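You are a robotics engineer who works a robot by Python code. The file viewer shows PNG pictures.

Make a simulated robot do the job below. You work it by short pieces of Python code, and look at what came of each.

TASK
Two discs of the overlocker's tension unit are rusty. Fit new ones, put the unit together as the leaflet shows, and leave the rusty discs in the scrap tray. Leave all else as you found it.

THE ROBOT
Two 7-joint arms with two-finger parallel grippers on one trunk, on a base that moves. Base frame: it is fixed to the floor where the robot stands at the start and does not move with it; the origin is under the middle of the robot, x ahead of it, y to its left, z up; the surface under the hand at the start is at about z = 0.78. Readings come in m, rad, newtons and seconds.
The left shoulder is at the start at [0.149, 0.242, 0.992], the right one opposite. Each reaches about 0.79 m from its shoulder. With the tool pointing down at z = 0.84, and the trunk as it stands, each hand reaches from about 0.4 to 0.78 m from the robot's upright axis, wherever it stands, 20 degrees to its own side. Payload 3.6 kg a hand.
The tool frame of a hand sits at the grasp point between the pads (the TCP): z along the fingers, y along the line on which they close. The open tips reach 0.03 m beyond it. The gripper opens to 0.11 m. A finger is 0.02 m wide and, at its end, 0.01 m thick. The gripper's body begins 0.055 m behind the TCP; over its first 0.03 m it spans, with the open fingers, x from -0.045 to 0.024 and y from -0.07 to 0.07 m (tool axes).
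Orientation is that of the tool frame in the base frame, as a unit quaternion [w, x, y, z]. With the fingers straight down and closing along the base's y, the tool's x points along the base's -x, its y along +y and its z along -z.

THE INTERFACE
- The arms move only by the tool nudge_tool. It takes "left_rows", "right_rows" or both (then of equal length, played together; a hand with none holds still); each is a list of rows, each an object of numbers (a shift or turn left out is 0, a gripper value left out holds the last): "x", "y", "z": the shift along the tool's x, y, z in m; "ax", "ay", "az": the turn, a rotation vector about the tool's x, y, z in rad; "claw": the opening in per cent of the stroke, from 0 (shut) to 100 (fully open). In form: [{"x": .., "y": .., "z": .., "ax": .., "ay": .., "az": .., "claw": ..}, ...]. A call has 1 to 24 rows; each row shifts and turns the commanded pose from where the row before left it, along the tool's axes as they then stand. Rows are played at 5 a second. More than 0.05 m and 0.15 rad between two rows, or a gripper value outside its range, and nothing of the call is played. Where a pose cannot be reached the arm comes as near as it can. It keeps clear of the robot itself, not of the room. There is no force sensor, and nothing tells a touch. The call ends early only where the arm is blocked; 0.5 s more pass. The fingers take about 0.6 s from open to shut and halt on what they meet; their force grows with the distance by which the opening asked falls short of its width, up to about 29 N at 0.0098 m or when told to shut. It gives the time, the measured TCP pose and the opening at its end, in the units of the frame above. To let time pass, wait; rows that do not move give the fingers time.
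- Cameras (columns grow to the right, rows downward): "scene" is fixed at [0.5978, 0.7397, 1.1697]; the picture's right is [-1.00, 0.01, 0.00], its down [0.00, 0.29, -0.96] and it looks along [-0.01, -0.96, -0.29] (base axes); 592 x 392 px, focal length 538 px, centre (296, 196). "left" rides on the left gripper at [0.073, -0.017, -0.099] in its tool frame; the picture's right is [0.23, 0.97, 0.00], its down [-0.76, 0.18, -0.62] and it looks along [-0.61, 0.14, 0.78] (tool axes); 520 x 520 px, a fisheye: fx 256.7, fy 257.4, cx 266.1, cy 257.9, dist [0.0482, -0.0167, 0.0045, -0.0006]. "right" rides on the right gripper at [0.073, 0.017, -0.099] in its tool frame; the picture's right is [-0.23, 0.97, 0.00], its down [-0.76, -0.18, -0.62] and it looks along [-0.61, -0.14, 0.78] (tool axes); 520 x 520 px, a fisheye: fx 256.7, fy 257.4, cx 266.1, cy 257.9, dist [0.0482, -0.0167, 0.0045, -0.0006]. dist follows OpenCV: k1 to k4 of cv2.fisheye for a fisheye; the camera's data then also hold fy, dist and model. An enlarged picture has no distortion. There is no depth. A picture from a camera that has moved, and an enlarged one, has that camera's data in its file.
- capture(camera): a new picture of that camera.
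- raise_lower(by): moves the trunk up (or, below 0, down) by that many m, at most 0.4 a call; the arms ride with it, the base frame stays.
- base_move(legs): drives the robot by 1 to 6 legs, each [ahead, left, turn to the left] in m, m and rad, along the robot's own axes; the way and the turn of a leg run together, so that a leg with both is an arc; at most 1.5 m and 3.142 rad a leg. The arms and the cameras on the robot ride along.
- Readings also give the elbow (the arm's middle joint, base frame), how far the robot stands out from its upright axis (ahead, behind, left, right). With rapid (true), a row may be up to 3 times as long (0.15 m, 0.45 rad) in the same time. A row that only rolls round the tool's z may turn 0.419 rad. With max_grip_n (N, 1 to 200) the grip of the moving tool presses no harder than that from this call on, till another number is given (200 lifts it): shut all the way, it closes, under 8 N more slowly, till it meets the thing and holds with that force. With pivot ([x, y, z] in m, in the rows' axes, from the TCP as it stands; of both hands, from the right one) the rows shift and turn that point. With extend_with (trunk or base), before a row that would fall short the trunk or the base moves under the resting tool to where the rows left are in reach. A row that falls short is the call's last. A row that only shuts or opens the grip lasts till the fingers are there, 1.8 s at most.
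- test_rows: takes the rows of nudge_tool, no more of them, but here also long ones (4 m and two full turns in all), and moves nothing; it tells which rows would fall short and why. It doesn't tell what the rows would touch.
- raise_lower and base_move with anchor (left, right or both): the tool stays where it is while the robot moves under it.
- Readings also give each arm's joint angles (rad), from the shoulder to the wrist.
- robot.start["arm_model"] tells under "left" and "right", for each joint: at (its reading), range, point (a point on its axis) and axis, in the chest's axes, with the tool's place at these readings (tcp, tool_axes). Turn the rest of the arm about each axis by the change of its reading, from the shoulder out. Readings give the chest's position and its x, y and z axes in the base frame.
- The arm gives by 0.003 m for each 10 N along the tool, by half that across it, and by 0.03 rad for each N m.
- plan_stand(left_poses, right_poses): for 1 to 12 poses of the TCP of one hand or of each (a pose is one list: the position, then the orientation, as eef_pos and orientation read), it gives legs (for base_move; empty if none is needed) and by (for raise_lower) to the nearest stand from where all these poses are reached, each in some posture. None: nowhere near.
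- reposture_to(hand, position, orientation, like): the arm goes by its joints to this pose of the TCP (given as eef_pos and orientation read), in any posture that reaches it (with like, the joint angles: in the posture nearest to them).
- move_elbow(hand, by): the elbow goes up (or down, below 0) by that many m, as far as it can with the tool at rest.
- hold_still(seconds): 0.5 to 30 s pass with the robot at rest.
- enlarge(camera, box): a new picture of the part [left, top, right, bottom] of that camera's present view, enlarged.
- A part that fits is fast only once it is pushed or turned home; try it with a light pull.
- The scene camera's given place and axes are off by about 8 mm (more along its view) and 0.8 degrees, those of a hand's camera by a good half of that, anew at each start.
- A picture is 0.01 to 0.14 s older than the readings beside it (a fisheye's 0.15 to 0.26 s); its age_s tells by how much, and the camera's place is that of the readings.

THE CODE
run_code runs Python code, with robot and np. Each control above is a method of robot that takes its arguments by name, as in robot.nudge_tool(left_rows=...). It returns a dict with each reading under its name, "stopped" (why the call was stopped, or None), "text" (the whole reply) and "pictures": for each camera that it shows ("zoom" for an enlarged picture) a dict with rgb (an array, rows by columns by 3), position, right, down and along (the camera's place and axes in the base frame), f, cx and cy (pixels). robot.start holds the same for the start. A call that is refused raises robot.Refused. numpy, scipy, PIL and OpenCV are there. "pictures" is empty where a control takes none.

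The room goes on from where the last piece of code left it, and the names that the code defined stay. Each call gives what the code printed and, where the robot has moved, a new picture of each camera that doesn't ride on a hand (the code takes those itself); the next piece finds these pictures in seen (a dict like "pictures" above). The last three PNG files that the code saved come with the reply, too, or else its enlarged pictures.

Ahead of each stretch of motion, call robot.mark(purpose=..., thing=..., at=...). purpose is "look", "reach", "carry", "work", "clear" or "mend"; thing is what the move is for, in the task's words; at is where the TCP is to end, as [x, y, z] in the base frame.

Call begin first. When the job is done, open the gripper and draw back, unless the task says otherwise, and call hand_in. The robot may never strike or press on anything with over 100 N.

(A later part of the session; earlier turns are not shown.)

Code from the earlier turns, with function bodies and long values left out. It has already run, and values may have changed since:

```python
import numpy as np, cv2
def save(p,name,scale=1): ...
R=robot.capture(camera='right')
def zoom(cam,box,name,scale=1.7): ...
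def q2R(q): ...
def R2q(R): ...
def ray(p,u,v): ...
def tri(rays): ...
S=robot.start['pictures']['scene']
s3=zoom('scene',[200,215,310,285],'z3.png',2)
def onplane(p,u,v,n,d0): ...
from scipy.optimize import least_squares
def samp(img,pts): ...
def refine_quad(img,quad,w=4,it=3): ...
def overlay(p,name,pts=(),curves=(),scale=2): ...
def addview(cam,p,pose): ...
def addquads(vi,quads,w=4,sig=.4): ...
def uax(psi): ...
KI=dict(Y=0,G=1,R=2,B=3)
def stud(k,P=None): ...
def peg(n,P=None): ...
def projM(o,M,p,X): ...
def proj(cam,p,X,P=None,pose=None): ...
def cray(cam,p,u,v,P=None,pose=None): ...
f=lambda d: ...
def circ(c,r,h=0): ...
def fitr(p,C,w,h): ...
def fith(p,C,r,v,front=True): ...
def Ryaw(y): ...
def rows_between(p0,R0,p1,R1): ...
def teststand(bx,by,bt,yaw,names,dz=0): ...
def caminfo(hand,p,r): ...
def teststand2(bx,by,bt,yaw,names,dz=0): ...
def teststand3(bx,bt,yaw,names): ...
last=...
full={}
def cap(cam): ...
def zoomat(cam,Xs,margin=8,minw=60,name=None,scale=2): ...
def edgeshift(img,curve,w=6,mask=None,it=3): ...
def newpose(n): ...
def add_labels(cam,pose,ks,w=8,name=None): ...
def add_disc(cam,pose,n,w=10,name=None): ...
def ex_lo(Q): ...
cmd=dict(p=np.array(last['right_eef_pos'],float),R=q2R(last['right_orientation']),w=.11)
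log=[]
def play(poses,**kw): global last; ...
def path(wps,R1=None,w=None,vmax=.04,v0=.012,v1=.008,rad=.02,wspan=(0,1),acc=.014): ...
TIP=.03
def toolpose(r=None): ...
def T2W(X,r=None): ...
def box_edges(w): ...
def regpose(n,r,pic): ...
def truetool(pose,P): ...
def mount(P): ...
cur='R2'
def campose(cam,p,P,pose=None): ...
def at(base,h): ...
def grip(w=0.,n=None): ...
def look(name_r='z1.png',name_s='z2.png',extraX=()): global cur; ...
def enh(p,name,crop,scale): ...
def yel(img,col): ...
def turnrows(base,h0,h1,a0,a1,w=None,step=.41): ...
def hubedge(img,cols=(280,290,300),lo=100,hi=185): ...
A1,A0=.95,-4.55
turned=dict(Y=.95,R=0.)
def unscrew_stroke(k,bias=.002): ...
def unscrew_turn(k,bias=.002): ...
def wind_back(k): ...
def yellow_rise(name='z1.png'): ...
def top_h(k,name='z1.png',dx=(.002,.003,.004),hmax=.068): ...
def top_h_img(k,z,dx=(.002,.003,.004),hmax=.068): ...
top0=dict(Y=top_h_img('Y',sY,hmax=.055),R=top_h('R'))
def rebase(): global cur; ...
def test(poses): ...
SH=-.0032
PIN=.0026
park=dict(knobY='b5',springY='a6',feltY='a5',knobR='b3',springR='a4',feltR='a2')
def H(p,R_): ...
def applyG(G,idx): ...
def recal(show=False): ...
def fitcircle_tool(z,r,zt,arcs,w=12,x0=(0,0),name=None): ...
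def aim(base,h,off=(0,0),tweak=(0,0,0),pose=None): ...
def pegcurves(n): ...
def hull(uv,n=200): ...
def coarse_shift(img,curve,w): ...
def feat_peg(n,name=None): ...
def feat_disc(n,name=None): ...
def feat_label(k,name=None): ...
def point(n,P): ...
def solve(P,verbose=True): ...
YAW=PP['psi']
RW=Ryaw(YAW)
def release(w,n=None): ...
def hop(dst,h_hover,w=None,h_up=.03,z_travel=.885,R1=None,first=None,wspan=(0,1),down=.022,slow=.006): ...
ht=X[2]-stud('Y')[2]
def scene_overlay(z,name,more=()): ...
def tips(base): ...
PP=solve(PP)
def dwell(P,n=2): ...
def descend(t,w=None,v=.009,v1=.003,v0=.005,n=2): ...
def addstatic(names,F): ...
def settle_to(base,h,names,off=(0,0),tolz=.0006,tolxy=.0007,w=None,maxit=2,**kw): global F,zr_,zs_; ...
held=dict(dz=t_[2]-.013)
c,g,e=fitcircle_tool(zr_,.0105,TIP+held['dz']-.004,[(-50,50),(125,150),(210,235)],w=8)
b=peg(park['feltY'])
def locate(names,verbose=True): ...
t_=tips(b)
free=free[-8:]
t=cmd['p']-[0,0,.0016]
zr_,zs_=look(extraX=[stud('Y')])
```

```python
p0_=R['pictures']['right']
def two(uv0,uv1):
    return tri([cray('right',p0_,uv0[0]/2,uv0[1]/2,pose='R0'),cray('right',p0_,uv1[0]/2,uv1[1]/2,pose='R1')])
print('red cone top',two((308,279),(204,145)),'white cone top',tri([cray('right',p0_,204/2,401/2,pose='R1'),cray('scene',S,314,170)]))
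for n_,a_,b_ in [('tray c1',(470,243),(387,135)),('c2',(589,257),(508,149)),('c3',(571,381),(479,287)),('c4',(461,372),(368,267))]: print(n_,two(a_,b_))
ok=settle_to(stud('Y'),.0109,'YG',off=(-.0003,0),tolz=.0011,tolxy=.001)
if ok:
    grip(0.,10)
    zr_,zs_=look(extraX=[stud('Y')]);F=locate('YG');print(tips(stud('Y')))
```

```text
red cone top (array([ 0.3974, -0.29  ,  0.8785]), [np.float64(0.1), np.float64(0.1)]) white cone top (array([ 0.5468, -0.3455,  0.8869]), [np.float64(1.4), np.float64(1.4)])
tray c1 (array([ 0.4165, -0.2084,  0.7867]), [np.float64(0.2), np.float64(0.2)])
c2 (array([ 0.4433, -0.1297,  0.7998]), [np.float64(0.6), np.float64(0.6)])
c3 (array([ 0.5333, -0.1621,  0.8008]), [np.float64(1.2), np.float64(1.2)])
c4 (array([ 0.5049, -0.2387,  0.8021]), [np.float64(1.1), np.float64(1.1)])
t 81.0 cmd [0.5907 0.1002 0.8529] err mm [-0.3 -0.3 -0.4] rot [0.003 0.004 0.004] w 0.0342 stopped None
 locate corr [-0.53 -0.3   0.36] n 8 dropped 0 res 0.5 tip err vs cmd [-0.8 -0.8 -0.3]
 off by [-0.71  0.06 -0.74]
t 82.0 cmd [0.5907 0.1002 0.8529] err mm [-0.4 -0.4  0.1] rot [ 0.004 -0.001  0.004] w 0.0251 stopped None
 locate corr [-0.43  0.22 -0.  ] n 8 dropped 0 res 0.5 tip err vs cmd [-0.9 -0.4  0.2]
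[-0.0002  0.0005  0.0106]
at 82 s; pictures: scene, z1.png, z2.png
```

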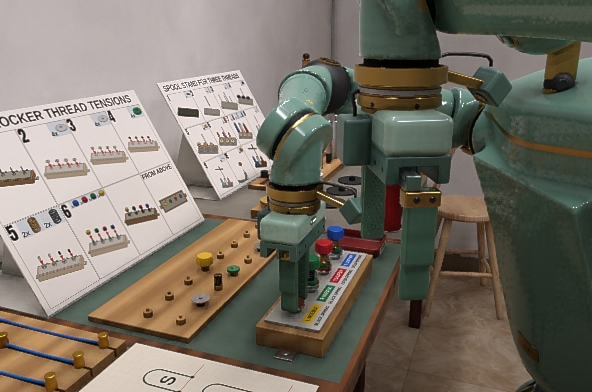

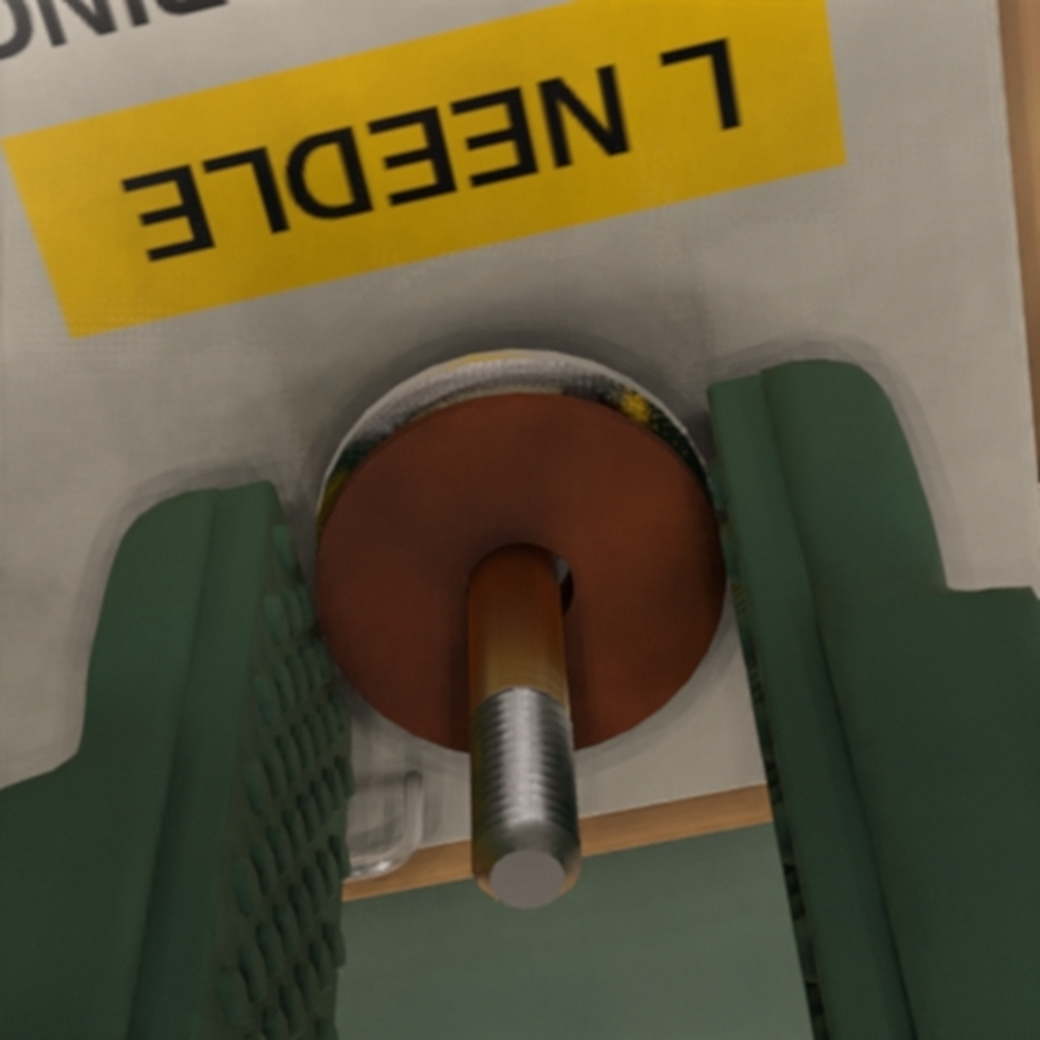

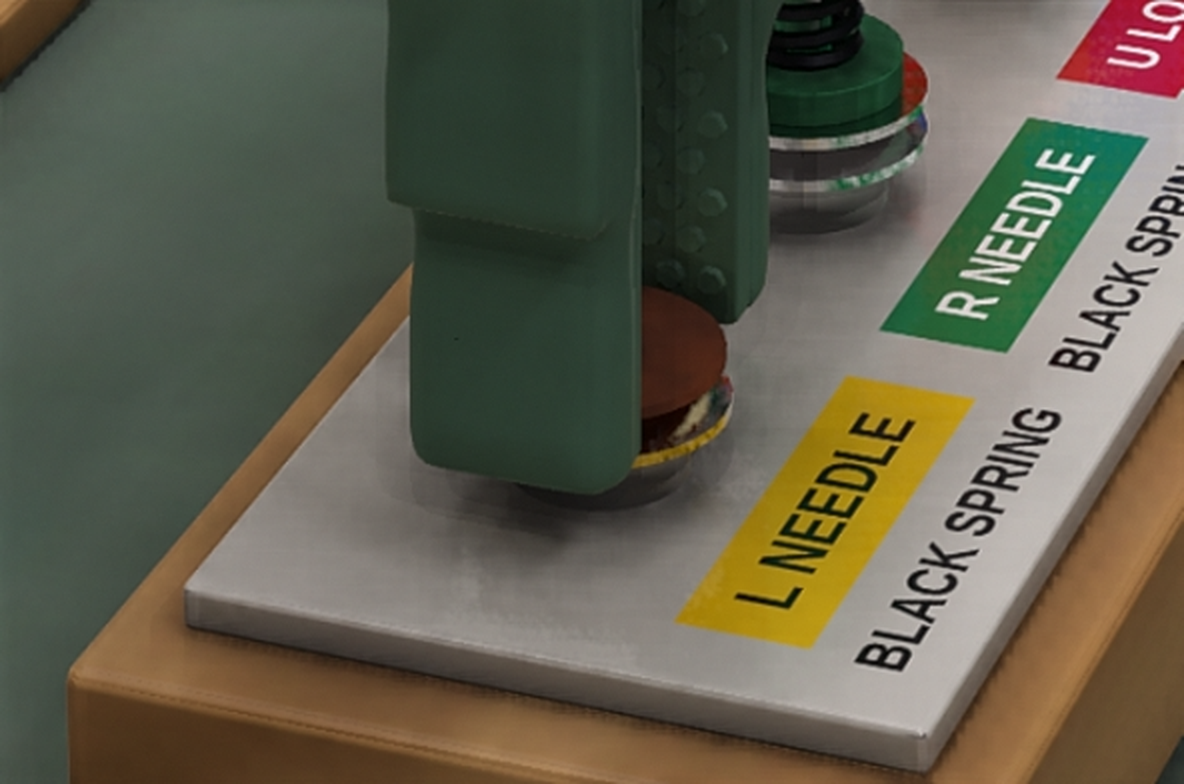

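```python
ex,ey=uax(YAW)
TC=np.array([.4745,-.185,.784]);spot=[TC+.018*ex,TC-.013*ex]
for s_ in spot: print(test([(at(stud('Y'),.075),RW),(at(s_,.1),RW),(at(s_,.003),RW)]))
def over(dst,h_end,h_up,w=None,zt=.885,first=.004,slow=.003,R1=None,wspan=(0,1),v1=.005):
    """straight up by h_up, over at travel height, down to dst"""
    p=cmd['p'];e=at(dst,h_end);up=p+[0,0,h_up];Z=zt+TIP
    sv=dict(cmd);P1=path([up],cmd['R'],None,v0=first,acc=slow,v1=.03,vmax=.02)
    cmd['p']=up;P2=path([[p[0],p[1],max(Z,up[2]+.01)],[e[0],e[1],max(Z,e[2]+.01)],e],RW if R1 is None else R1,w,v0=.016,v1=v1,acc=.011,rad=.025,wspan=wspan);cmd.update(sv)
    return P1+P2
robot.mark(purpose='carry',thing='rusty disc to the scrap tray',at=list(at(spot[0],.004)))
play(dwell(over(spot[0],.014,.038),1))
zr_,zs_=look();save(full['right'],'z1.png',2)
_=zoomat('scene',[stud('Y')+[0,0,.05],stud('Y')],name='z3.png')
```

```text
every row is in reach
right hand would fall short: row 3 (row 3: joint 4 at its end (1 is at the shoulder); short by 0.067 m and 0.0 rad; the last pose is in reach with the trunk moved by 0.05 m; with extend_with the robot looks for a place from which the rows are in reac
t 85.9 cmd [ 0.4913 -0.1915  0.828 ] err mm [ 1.3 -3.2  1. ] rot [0.002 0.002 0.004] w 0.0251 stopped None
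at 86 s; pictures: scene, z2.png, z1.png, z3.png
```

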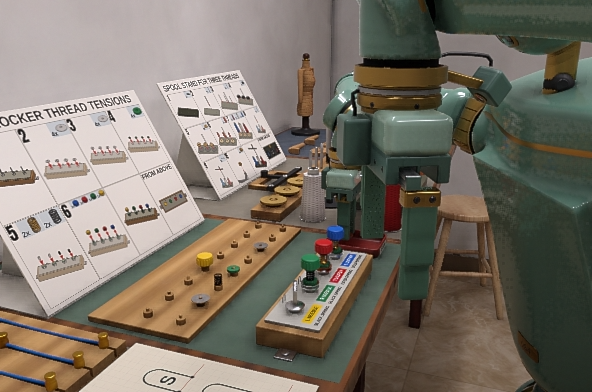

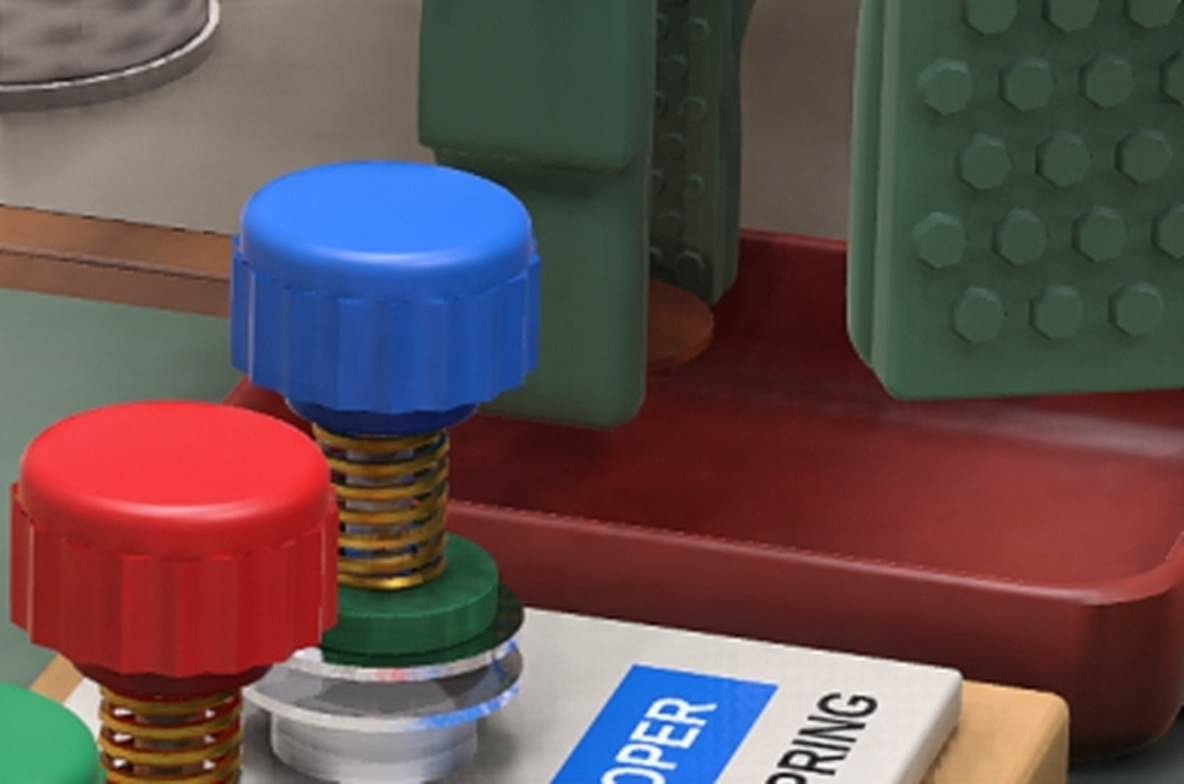

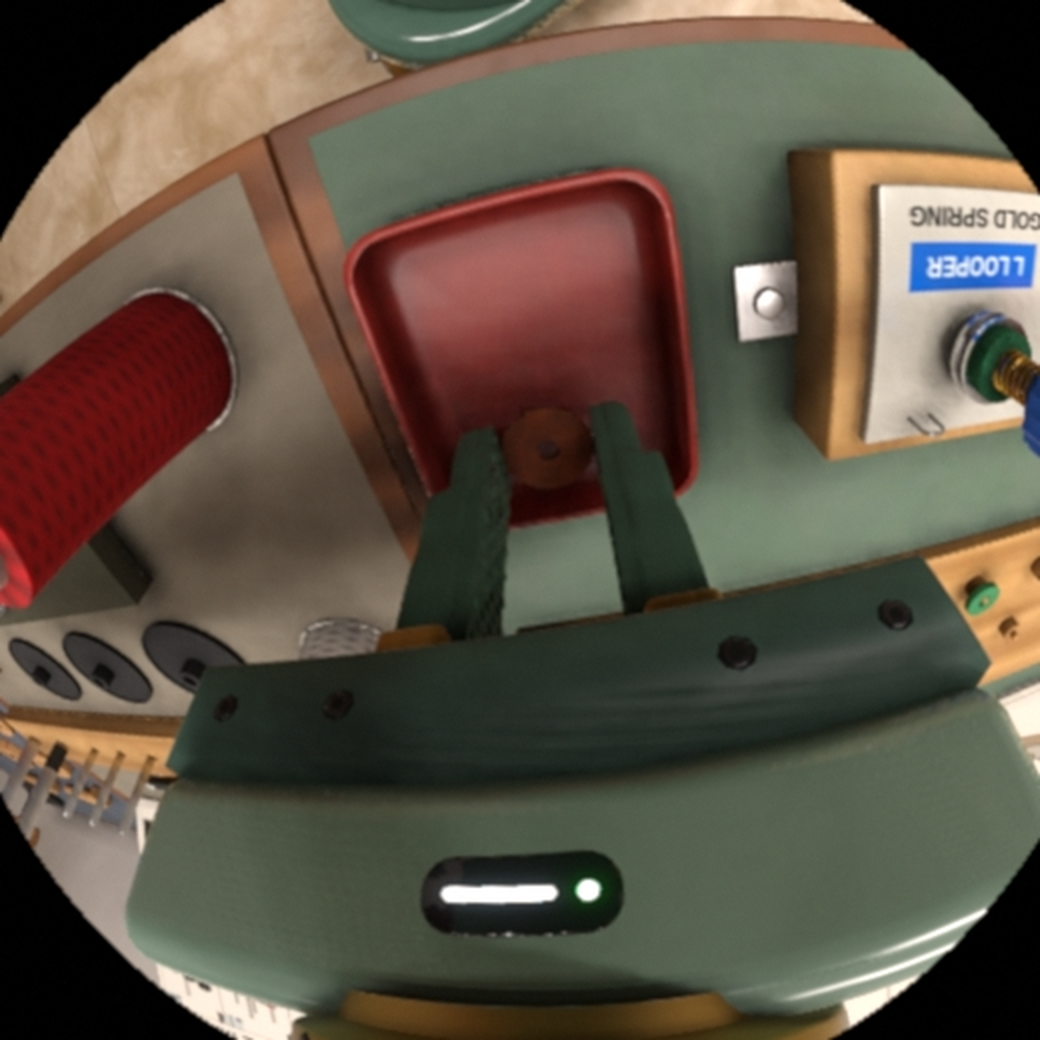

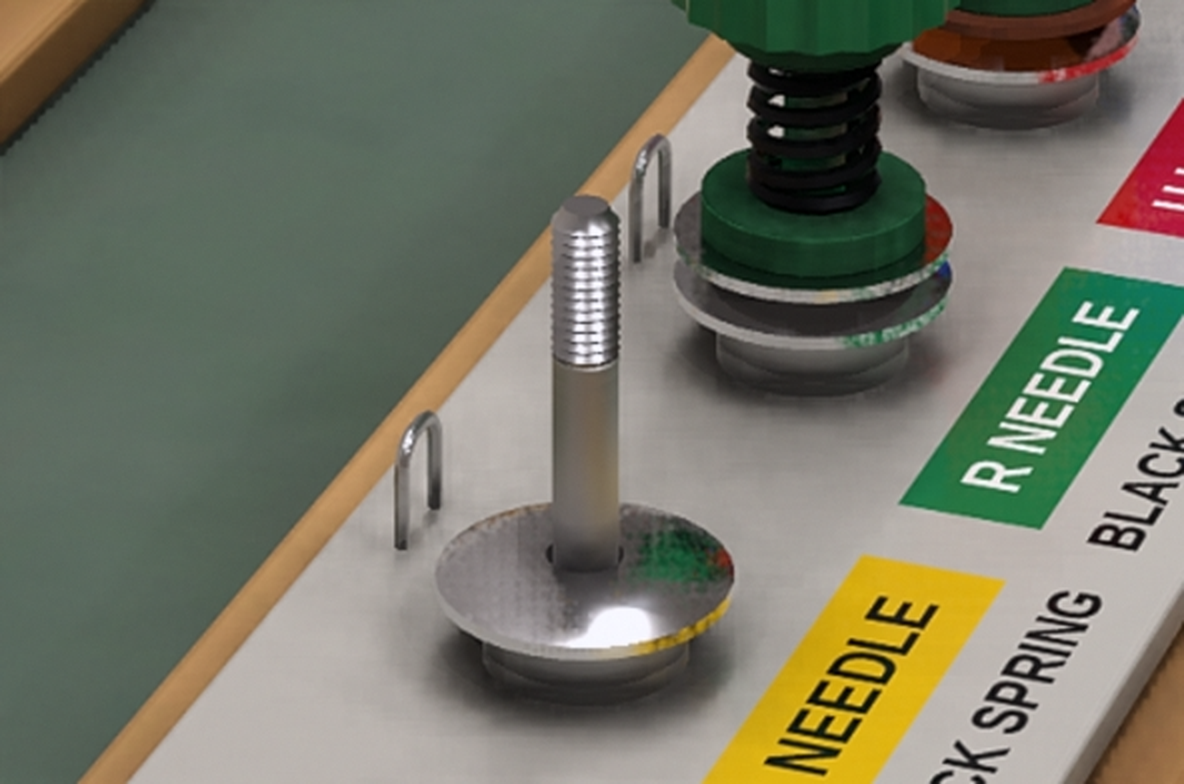

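```python
o,d=cray('scene',s3,1086/2,160/2);X=o+d*((PP['bz']-.011-o[2])/d[2]);o2,d2=cray('scene',s3,1086/2,209/2);Xb,_=tri([(o2,d2),(X,np.array([0,0,1.]))]);print('board',X,Xb)
print(last['right_joint angles'])
for e_ in (.0,-.003,.003): print(e_,test([(at(TC+e_*ex,.003),RW)]))
TC[2]=Xb[2]+.002
s0=TC+.023*ex
print(test([(at(s0,.003),RW),(at(s0,.1),RW),(at(stud('R'),.07),Ryaw(YAW-1.5)),(at(stud('R'),.07),Ryaw(YAW-3)),(at(stud('R'),.038),Ryaw(YAW-4.55)),(at(stud('R'),.038),Ryaw(YAW-2)),(at(stud('R'),.038),Ryaw(YAW)),(at(stud('R'),.038),Ryaw(YAW+.95))]))
for a in (.5,.7,.8,.9): print(a,test([(at(s0,.1),RW),(at(stud('R'),.07),RW),(at(stud('R'),.038),Ryaw(YAW+a))]))
```

```text
board [ 0.5742 -0.2607  0.7901] [ 0.5742 -0.2607  0.7806]
[2.283, 1.103, -1.847, 2.461, -1.995, 1.773, -1.894]
0.0 right hand would fall short: row 1 (row 1: joint 4 at its end (1 is at the shoulder); short by 0.005 m and 0.0 rad; the last pose is in reach with the trunk moved by 0.05 m; with extend_with the robot looks for a place from which the rows are in reac
-0.003 right hand would fall short: row 1 (row 1: joint 4 at its end (1 is at the shoulder); short by 0.008 m and 0.0 rad; the last pose is in reach with the trunk moved by 0.05 m; with extend_with the robot looks for a place from which the rows are in reac
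0.003 every row is in reach
every row is in reach
0.5 every row is in reach
0.7 every row is in reach
0.8 every row is in reach
0.9 every row is in reach
at 86 s; pictures: scene
```

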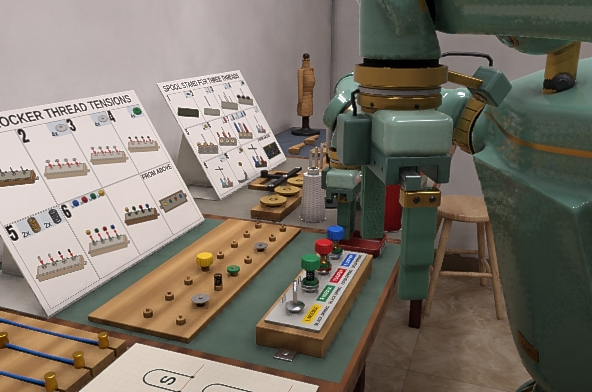

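```python
s0=TC+.026*ex-.002*ey
play(path([at(s0,.0025)+[-.001,.003,0]],v0=.005,v1=.003,acc=.003,vmax=.006))
robot.mark(purpose='clear',thing='rusty disc',at=list(cmd['p']+[0,0,.04]))
release(.033)
def yawof(R_): return np.arctan2(-R_[1,0],-R_[0,0])
def with_yaw(P,a0,a1,i0=0,i1=None):
    n=len(P);i1=n if i1 is None else i1;m=i1-i0;wt=np.minimum(np.minimum(np.arange(1,m+1),np.arange(m,0,-1))/2.,1);f=np.r_[np.zeros(i0),np.cumsum(wt)/wt.sum(),np.ones(n-i1)]
    print('rows',n,'max turn',abs(a1-a0)*np.diff(np.r_[0,f]).max())
    return [(X,Ryaw(YAW+a0+(a1-a0)*x),w) for (X,_,w),x in zip(P,f)]
p=cmd['p'];e=at(stud('R'),.058);Z=.885+TIP
P=path([[p[0],p[1],Z],[e[0],e[1],Z],e],RW,.036,v0=.008,v1=.006,acc=.008,vmax=.024,rad=.03,wspan=(.1,.6))
P=with_yaw(P,0,A0,i0=3)
robot.mark(purpose='reach',thing='red knob',at=list(at(stud('R'),.038)))
play(dwell(P,1),rapid=True)
cap('scene');_=zoomat('scene',[stud('R')+[0,0,.08],stud('R')],name='z2.png');_=zoom('scene',[335,225,395,265],'z3.png',2)
print(last['right_joint angles'])
```

```text
t 86.9 cmd [ 0.497  -0.1933  0.8151] err mm [ 0.  -2.1  0.5] rot [0.002 0.002 0.004] w 0.0251 stopped None
t 87.5 cmd [ 0.497  -0.1933  0.8151] err mm [ 0.2 -1.4  0. ] rot [0.002 0.002 0.004] w 0.0324 stopped None
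rows 15 max turn 0.41363636363636375
t 90.9 cmd [ 0.5459 -0.0123  0.9005] err mm [-0.5 -0.1  2.1] rot [-0.002  0.006 -0.003] w 0.0366 stopped None
[2.046, 0.414, -1.361, 1.95, -2.161, 2.208, 2.663]
at 91 s; pictures: scene, z2.png, z3.png
```

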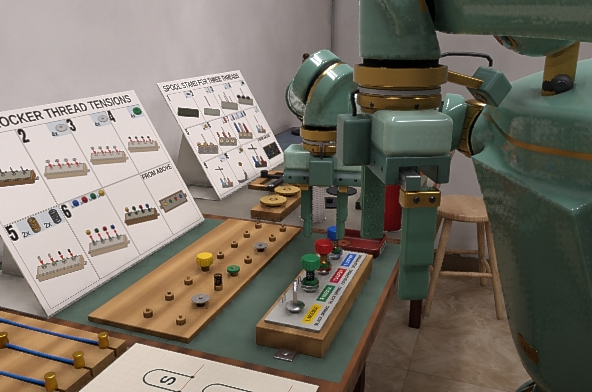

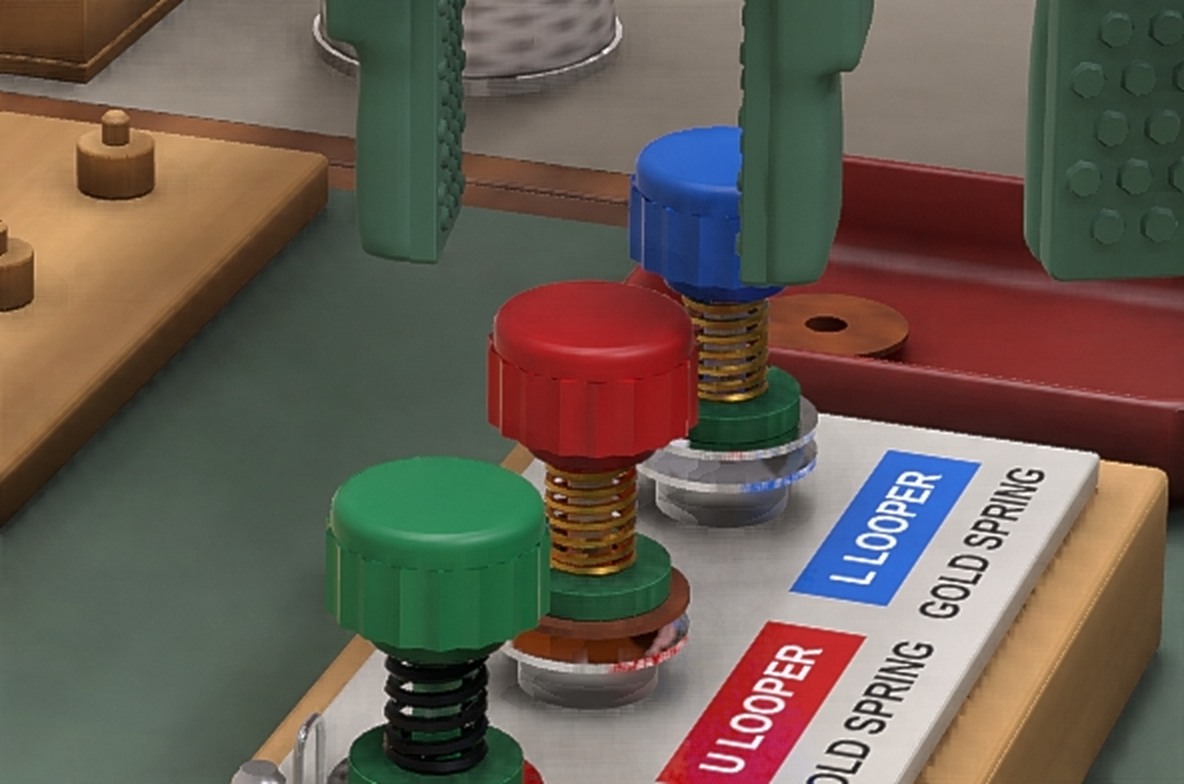

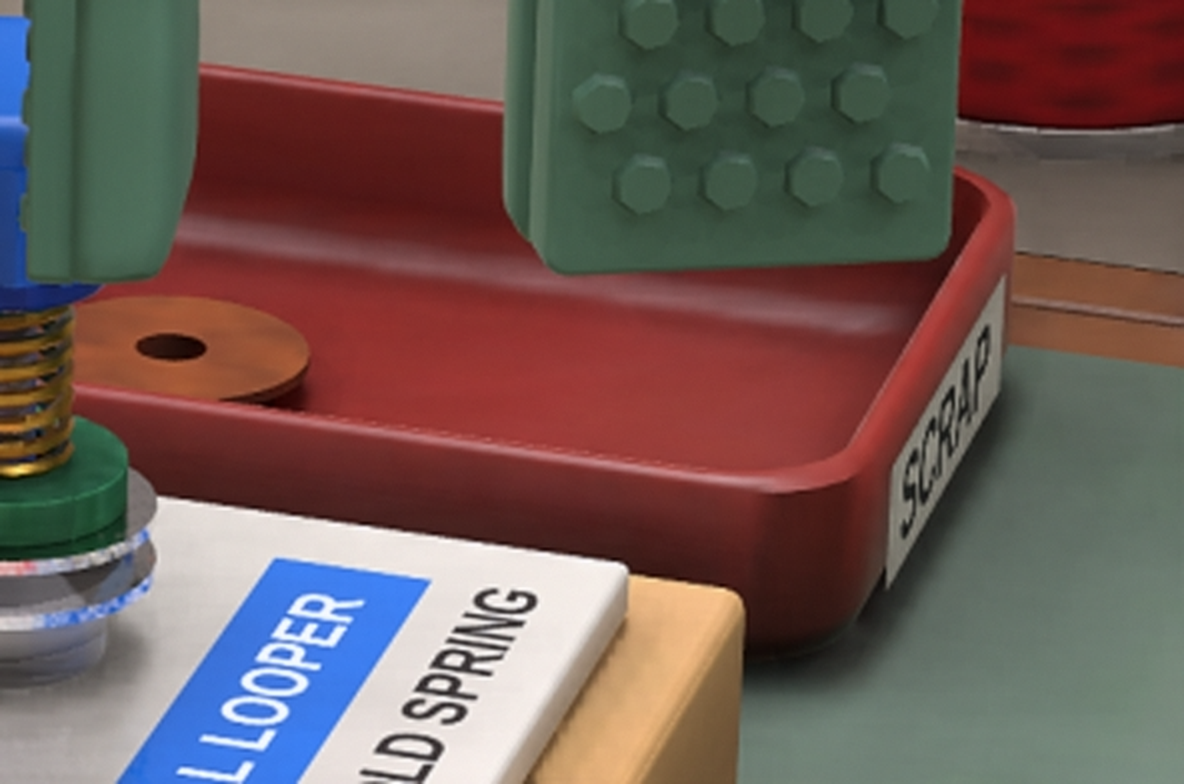

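```python
b=stud('R');RA0=Ryaw(YAW+A0)
play(path([at(b,.037)+[.0004,0,0]],RA0,.034,v0=.007,v1=.004,acc=.004)+[(at(b,.037)+[.0004,0,0],RA0,0.)],max_grip_n=200)
robot.mark(purpose='work',thing='unscrew the red knob',at=list(at(b,.043)))
def unscrew_turn(k,bias=.001):
    b=stud(k);h=cmd['p'][2]-b[2]-TIP
    play(turnrows(b,h,h+bias+.0009,A0,A1));turned[k]+=A1-A0
def wind_back(k):
    h=.037+turned[k]/(2*np.pi)*.001;b=stud(k);hn=cmd['p'][2]-b[2]-TIP
    play([(at(b,(hn+h)/2),cmd['R'],.034)]+turnrows(b,(hn+h)/2,h,A1,A0,.034)+[(at(b,h),Ryaw(YAW+A0),0.)])
for i in range(5):
    if i: wind_back('R')
    unscrew_turn('R',.001 if i<4 else .0025)
    d=1000*(top_h('R',dx=(.003,.004,.005))-top0['R']);print('knob rise',d,'thread',turned['R']/2/np.pi)
    if abs(d-turned['R']/2/np.pi)>.45: break
```

```text
t 92.5 cmd [ 0.5463 -0.0123  0.8795] err mm [-0.2  1.3 -0.3] rot [-0.    -0.003 -0.   ] w 0.0257 stopped None
t 95.9 cmd [ 0.5459 -0.0123  0.8814] err mm [-0.  -0.  -2.1] rot [-0.004  0.001  0.004] w 0.0257 stopped None
knob rise 0.9000000000000258 thread 0.8753521870054244
t 100.5 cmd [ 0.5459 -0.0123  0.8803] err mm [-1.5 -0.3  2. ] rot [0.001 0.006 0.004] w 0.0257 stopped None
t 104.0 cmd [ 0.5459 -0.0123  0.8822] err mm [ 0.3 -0.   0.6] rot [-0.001  0.002 -0.   ] w 0.0257 stopped None
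knob rise 1.7500000000000502 thread 1.7507043740108488
t 108.3 cmd [ 0.5459 -0.0123  0.8812] err mm [0.2 0.1 1.6] rot [ 0.001 -0.002  0.004] w 0.0258 stopped None
t 111.7 cmd [ 0.5459 -0.0123  0.8831] err mm [0.8 0.9 0.7] rot [-0.002  0.001  0.008] w 0.0257 stopped None
knob rise 2.650000000000076 thread 2.626056561016273
t 116.1 cmd [ 0.5459 -0.0123  0.8821] err mm [-0.3  0.8  0. ] rot [0.004 0.001 0.004] w 0.0258 stopped None
t 119.6 cmd [ 0.5459 -0.0123  0.884 ] err mm [-0.3  0.4 -1.3] rot [ 0.002 -0.001  0.004] w 0.0258 stopped None
knob rise 3.5000000000001004 thread 3.5014087480216975
t 123.9 cmd [ 0.5459 -0.0123  0.883 ] err mm [ 0.7  0.6 -0.1] rot [ 0.003 -0.    -0.   ] w 0.0258 stopped None
t 127.3 cmd [ 0.5459 -0.0123  0.8864] err mm [ 1.4 -0.1 -0.3] rot [0.001 0.004 0.004] w 0.0258 stopped None
knob rise 6.65000000000019 thread 4.3767609350271215
at 127 s; pictures: scene, z1.png
```

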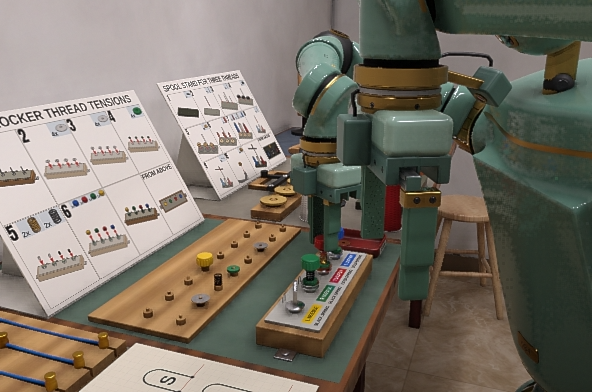

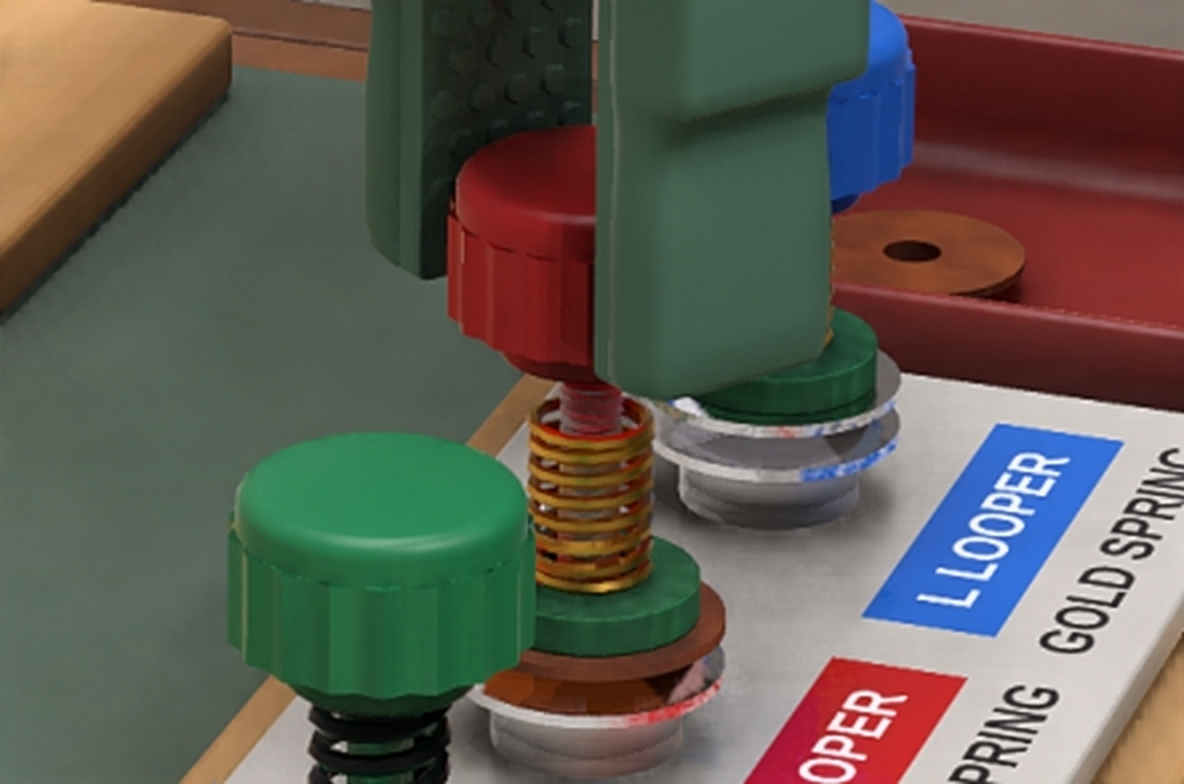

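```python
zr_,zs_=look(extraX=[stud('R')]);F=locate('RGB');t_=tips(stud('R'));print(t_)
held=dict(dz=t_[2]-.03965)
c,g,e=fitcircle_tool(zr_,.0126,TIP+held['dz']-.016,[(125,235)]);print(c,g,e);held['off']=(c[0],0)
free.append(len(log)-1);free=free[-8:];recal()
b=peg(park['knobR'])
robot.mark(purpose='carry',thing='red knob to a peg',at=list(at(b,SH+held['dz'])))
play(dwell(hop(b-RW[:,0]*held['off'][0],PIN+.004+held['dz'],h_up=.012,first=.004,slow=.004)));free.append(len(log)-1)
zr_,zs_=look(extraX=[b]);NB=['a4','a2','b2','b4','da3','a1'];F=locate(NB);print(tips(b),held)
print(fitcircle_tool(zr_,.0126,TIP+held['dz']-.016,[(125,235)]))
```

```text
no B OpenCV(4.12.0) /io/opencv/modules/imgpro
 locate corr [ 0.7  -0.23  0.36] n 3 dropped 5 res 12.4 tip err vs cmd [ 1.9 -0.3  0.2]
[-0.0019  0.0004  0.0441]
[-0.0006 -0.      0.0185] -0.2 0.21
recal [ 0.7  1.5  1.3  0.1 -0.1  0.1]
t 130.5 cmd [ 0.6952 -0.17    0.8422] err mm [ 0.1  0.6 -1.7] rot [-0.002  0.002  0.002] w 0.0258 stopped None
 locate corr [-0.01  0.44  1.31] n 6 dropped 0 res 1.9 tip err vs cmd [-0.1  1.  -0.4]
[0.001  0.0009 0.0106] {'dz': np.float64(0.004457274848374292), 'off': (np.float64(-0.0005768310549932187), 0)}
(array([-0.0007, -0.0001,  0.0185]), np.float64(-0.3), np.float64(0.02))
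at 131 s; pictures: scene, z1.png, z2.png
```

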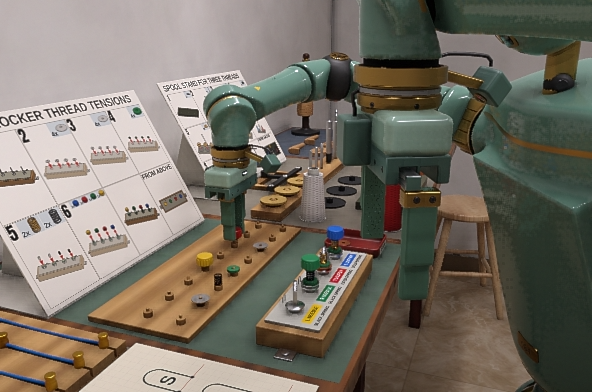

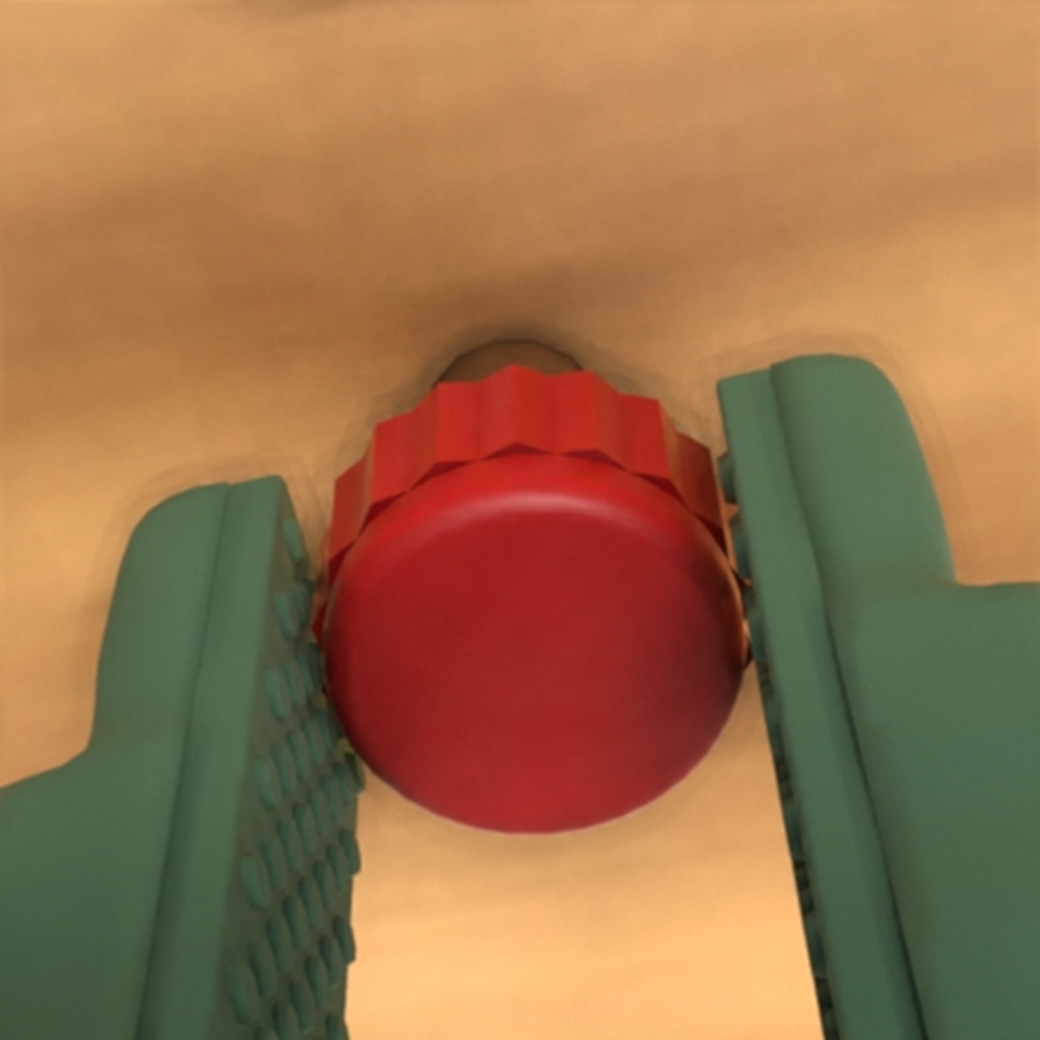

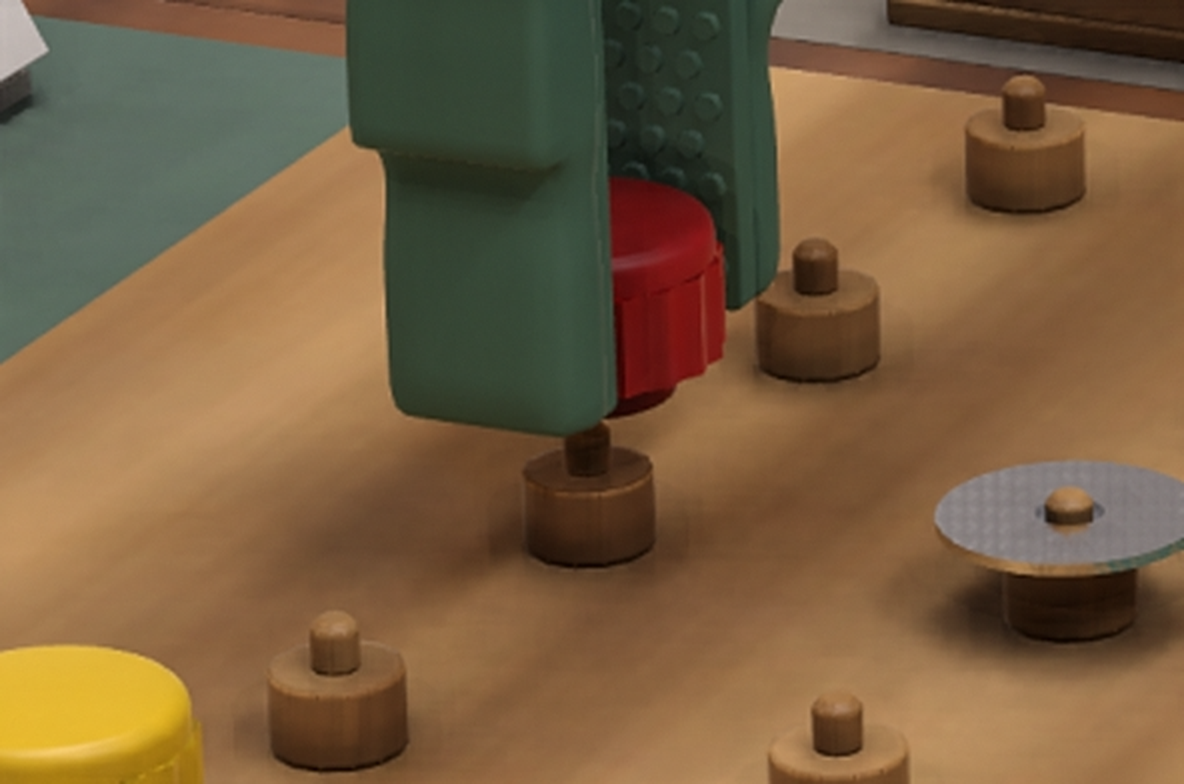

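```python
def put_on_peg(b,names,w_open,tol=.002):
    settle_to(b,SH+held['dz']-.0003,names,held['off'],maxit=1)
    t_=tips(b);gap=t_[2]-SH-held['dz']
    assert gap<tol,gap
    free.append(len(log)-1);del free[:-8];recal()
    t=cmd['p']-[0,0,max(0,gap-.0002)]
    play(([(t,RW,None),(t,RW,None)] if gap>.0008 else [])+[(cmd['p'] if gap<=.0008 else t,RW,w_open)])
put_on_peg(b,NB,.035)
robot.mark(purpose='reach',thing='gold spring on the red stud',at=list(at(stud('R'),.023)))
play(dwell(hop(stud('R'),.038,.025,h_up=.018,down=.035)));free.append(len(log)-1)
zr_,zs_=look(extraX=[stud('R')]);F=locate('RGB');print(tips(stud('R')))
overlay(zr_,'z1.png',curves=[proj('right',zr_,circ(stud('R'),r_,h))[::2] for r_,h in [(.013,.013),(.013,.007),(.0105,.017),(.002,ht),(.00625,.032)]])
_=zoomat('scene',[peg('b3')+[0,0,.02],peg('b3')-[0,0,.012]],name='z3.png')
```

```text
t 131.6 cmd [ 0.6953 -0.171   0.8325] err mm [ 0.   0.6 -0.9] rot [0.    0.002 0.002] w 0.0258 stopped None
 locate corr [0.31 0.05 1.35] n 6 dropped 0 res 1.4 tip err vs cmd [0.6 0.7 0.5]
 off by [-0.73 -0.    0.93]
recal [ 1.5  1.3  0.8  0.1  0.1 -0.3]
t 132.2 cmd [ 0.6955 -0.1709  0.8319] err mm [ 0.8  0.5 -0.3] rot [-0.003 -0.004  0.002] w 0.0349 stopped None
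t 135.3 cmd [ 0.5459 -0.0123  0.8805] err mm [ 1.3 -0.2  0.1] rot [ 0.001 -0.004 -0.004] w 0.0246 stopped None
 locate corr [-1.01 -0.16  0.13] n 12 dropped 0 res 0.7 tip err vs cmd [ 0.3 -0.2  0.1]
[-0.0004 -0.0001  0.0381]
at 135 s; pictures: scene, z2.png, z1.png, z3.png
```

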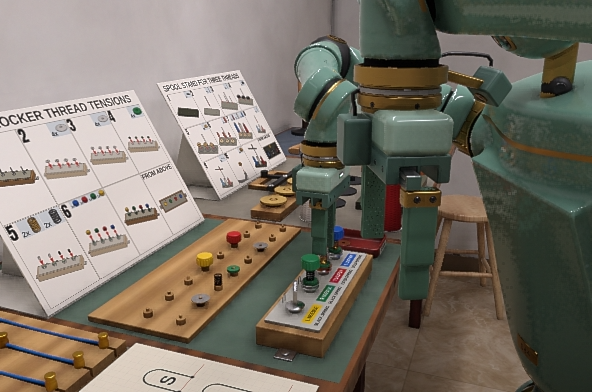

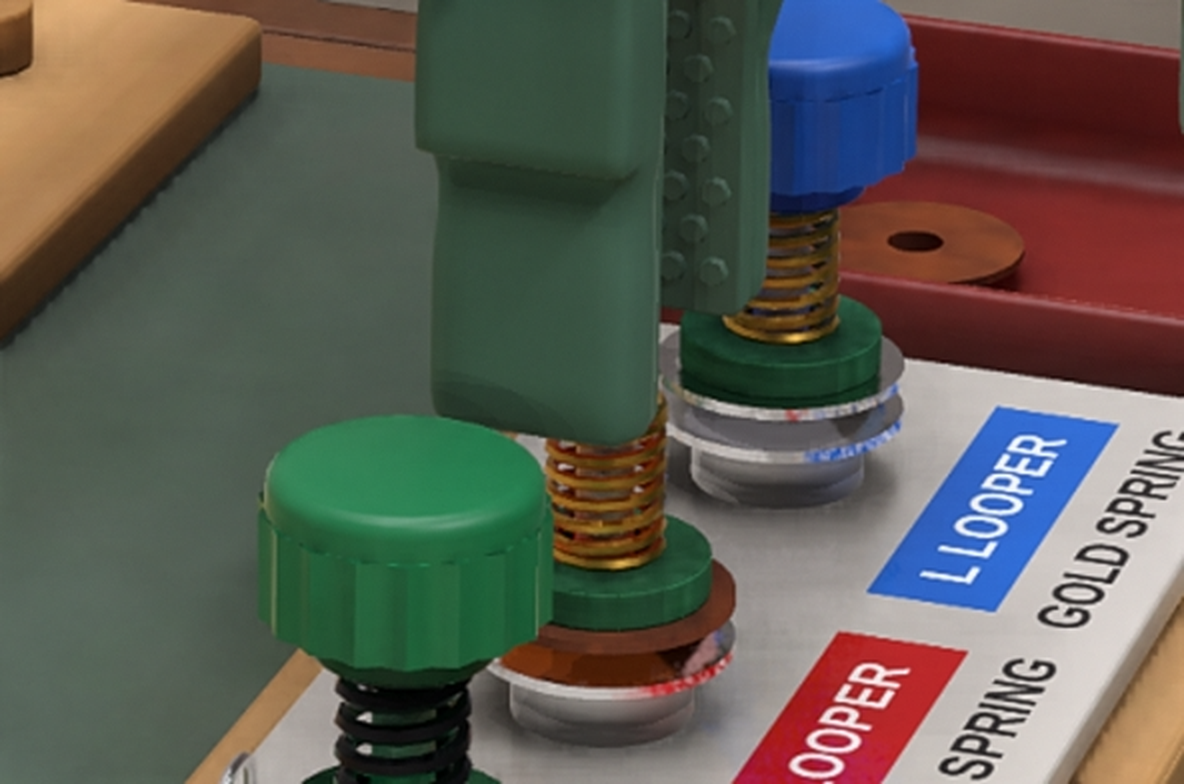

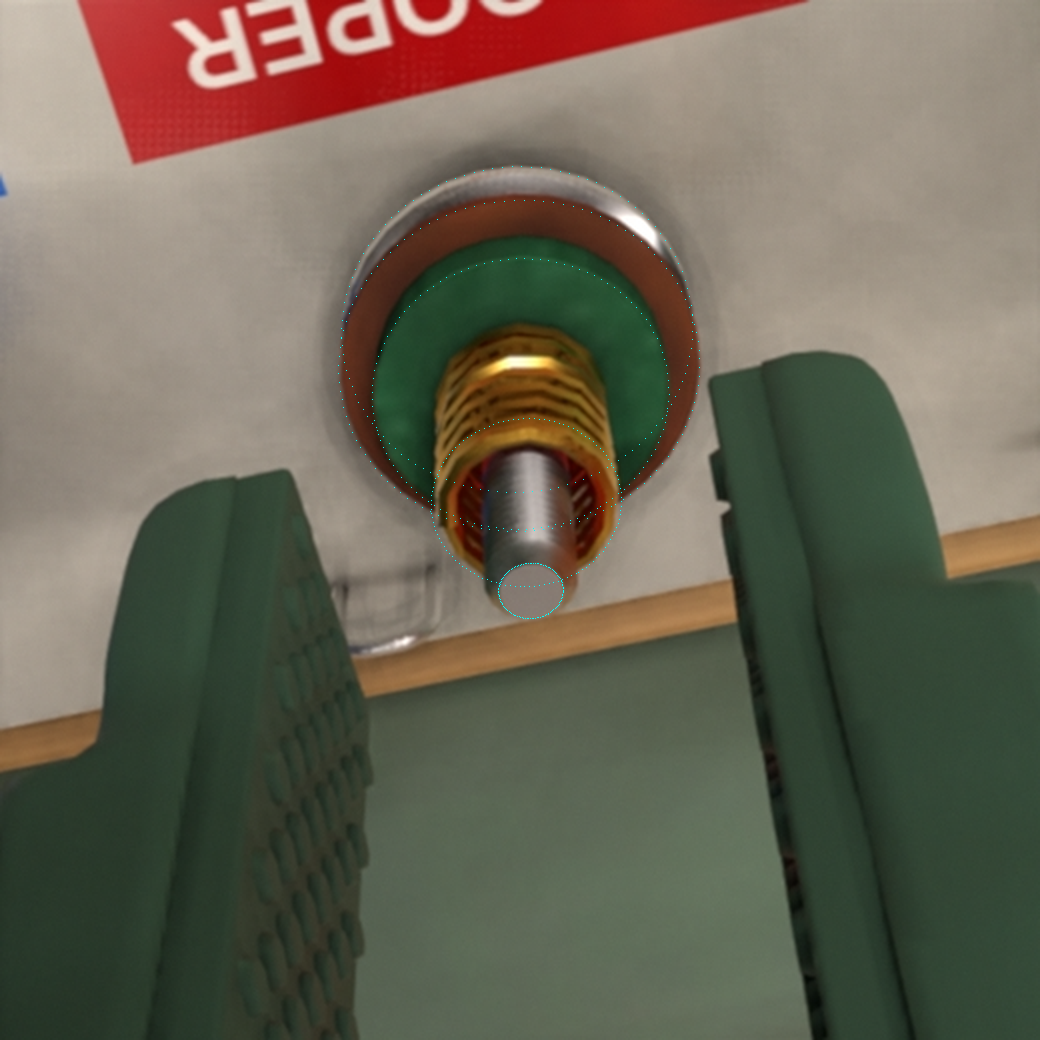

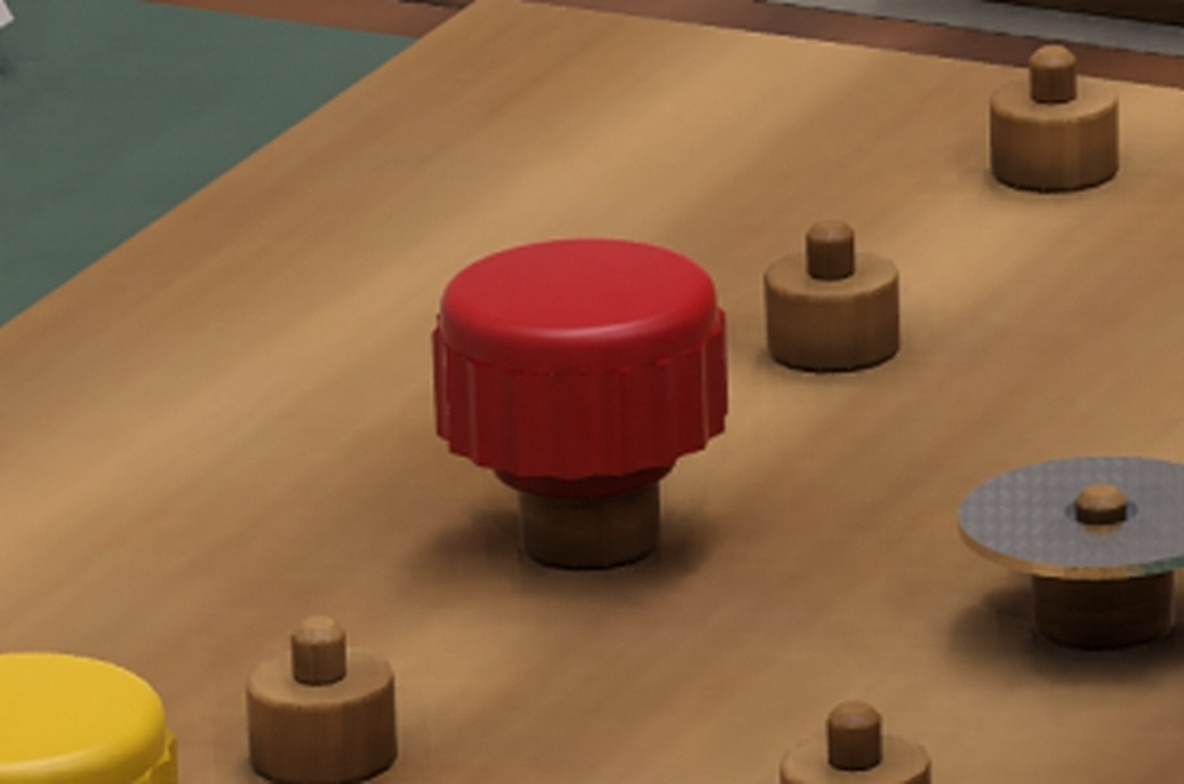

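```python
descend(aim(stud('R'),.023),n=0)
grip(0.,10)
zr_,zs_=look(extraX=[stud('R')]);F=locate('RGB');t_=tips(stud('R'));print(t_)
assert .0105<last['right_gripper_width']<.0145
held=dict(off=(-t_[0],0),dz=t_[2]-.017)
b=peg(park['springR'])
robot.mark(purpose='carry',thing='gold spring to a peg',at=list(at(b,SH+held['dz'])))
play(dwell(hop(b-RW[:,0]*held['off'][0],PIN+.004+held['dz'],h_up=.031,slow=.004)));free.append(len(log)-1)
zr_,zs_=look(extraX=[b]);NB=['da3','a2','a1','da7','a8','b2'];F=locate(NB);print(tips(b),held)
```

```text
t 136.4 cmd [ 0.5456 -0.0121  0.8653] err mm [-0.8 -1.   0.8] rot [ 0.001 -0.004 -0.004] w 0.0246 stopped None
t 137.9 cmd [ 0.5456 -0.0121  0.8653] err mm [-0.8 -1.4  0.4] rot [ 0.002 -0.    -0.004] w 0.0122 stopped None
 locate corr [0.31 0.01 0.3 ] n 12 dropped 0 res 0.9 tip err vs cmd [-0.2 -1.3  0.4]
[ 0.0001 -0.0012  0.0233]
t 141.0 cmd [ 0.6661 -0.1029  0.844 ] err mm [ 0.1 -0.5  0.4] rot [ 0.002 -0.    -0.004] w 0.0122 stopped None
 locate corr [-0.49 -0.28  1.14] n 6 dropped 0 res 1.2 tip err vs cmd [-0.5 -0.8  1.1]
[ 0.0002 -0.0009  0.014 ] {'off': (np.float64(-5.4310434544084086e-05), 0), 'dz': np.float64(0.006285046622338766)}
at 141 s; pictures: scene, z1.png, z2.png
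```

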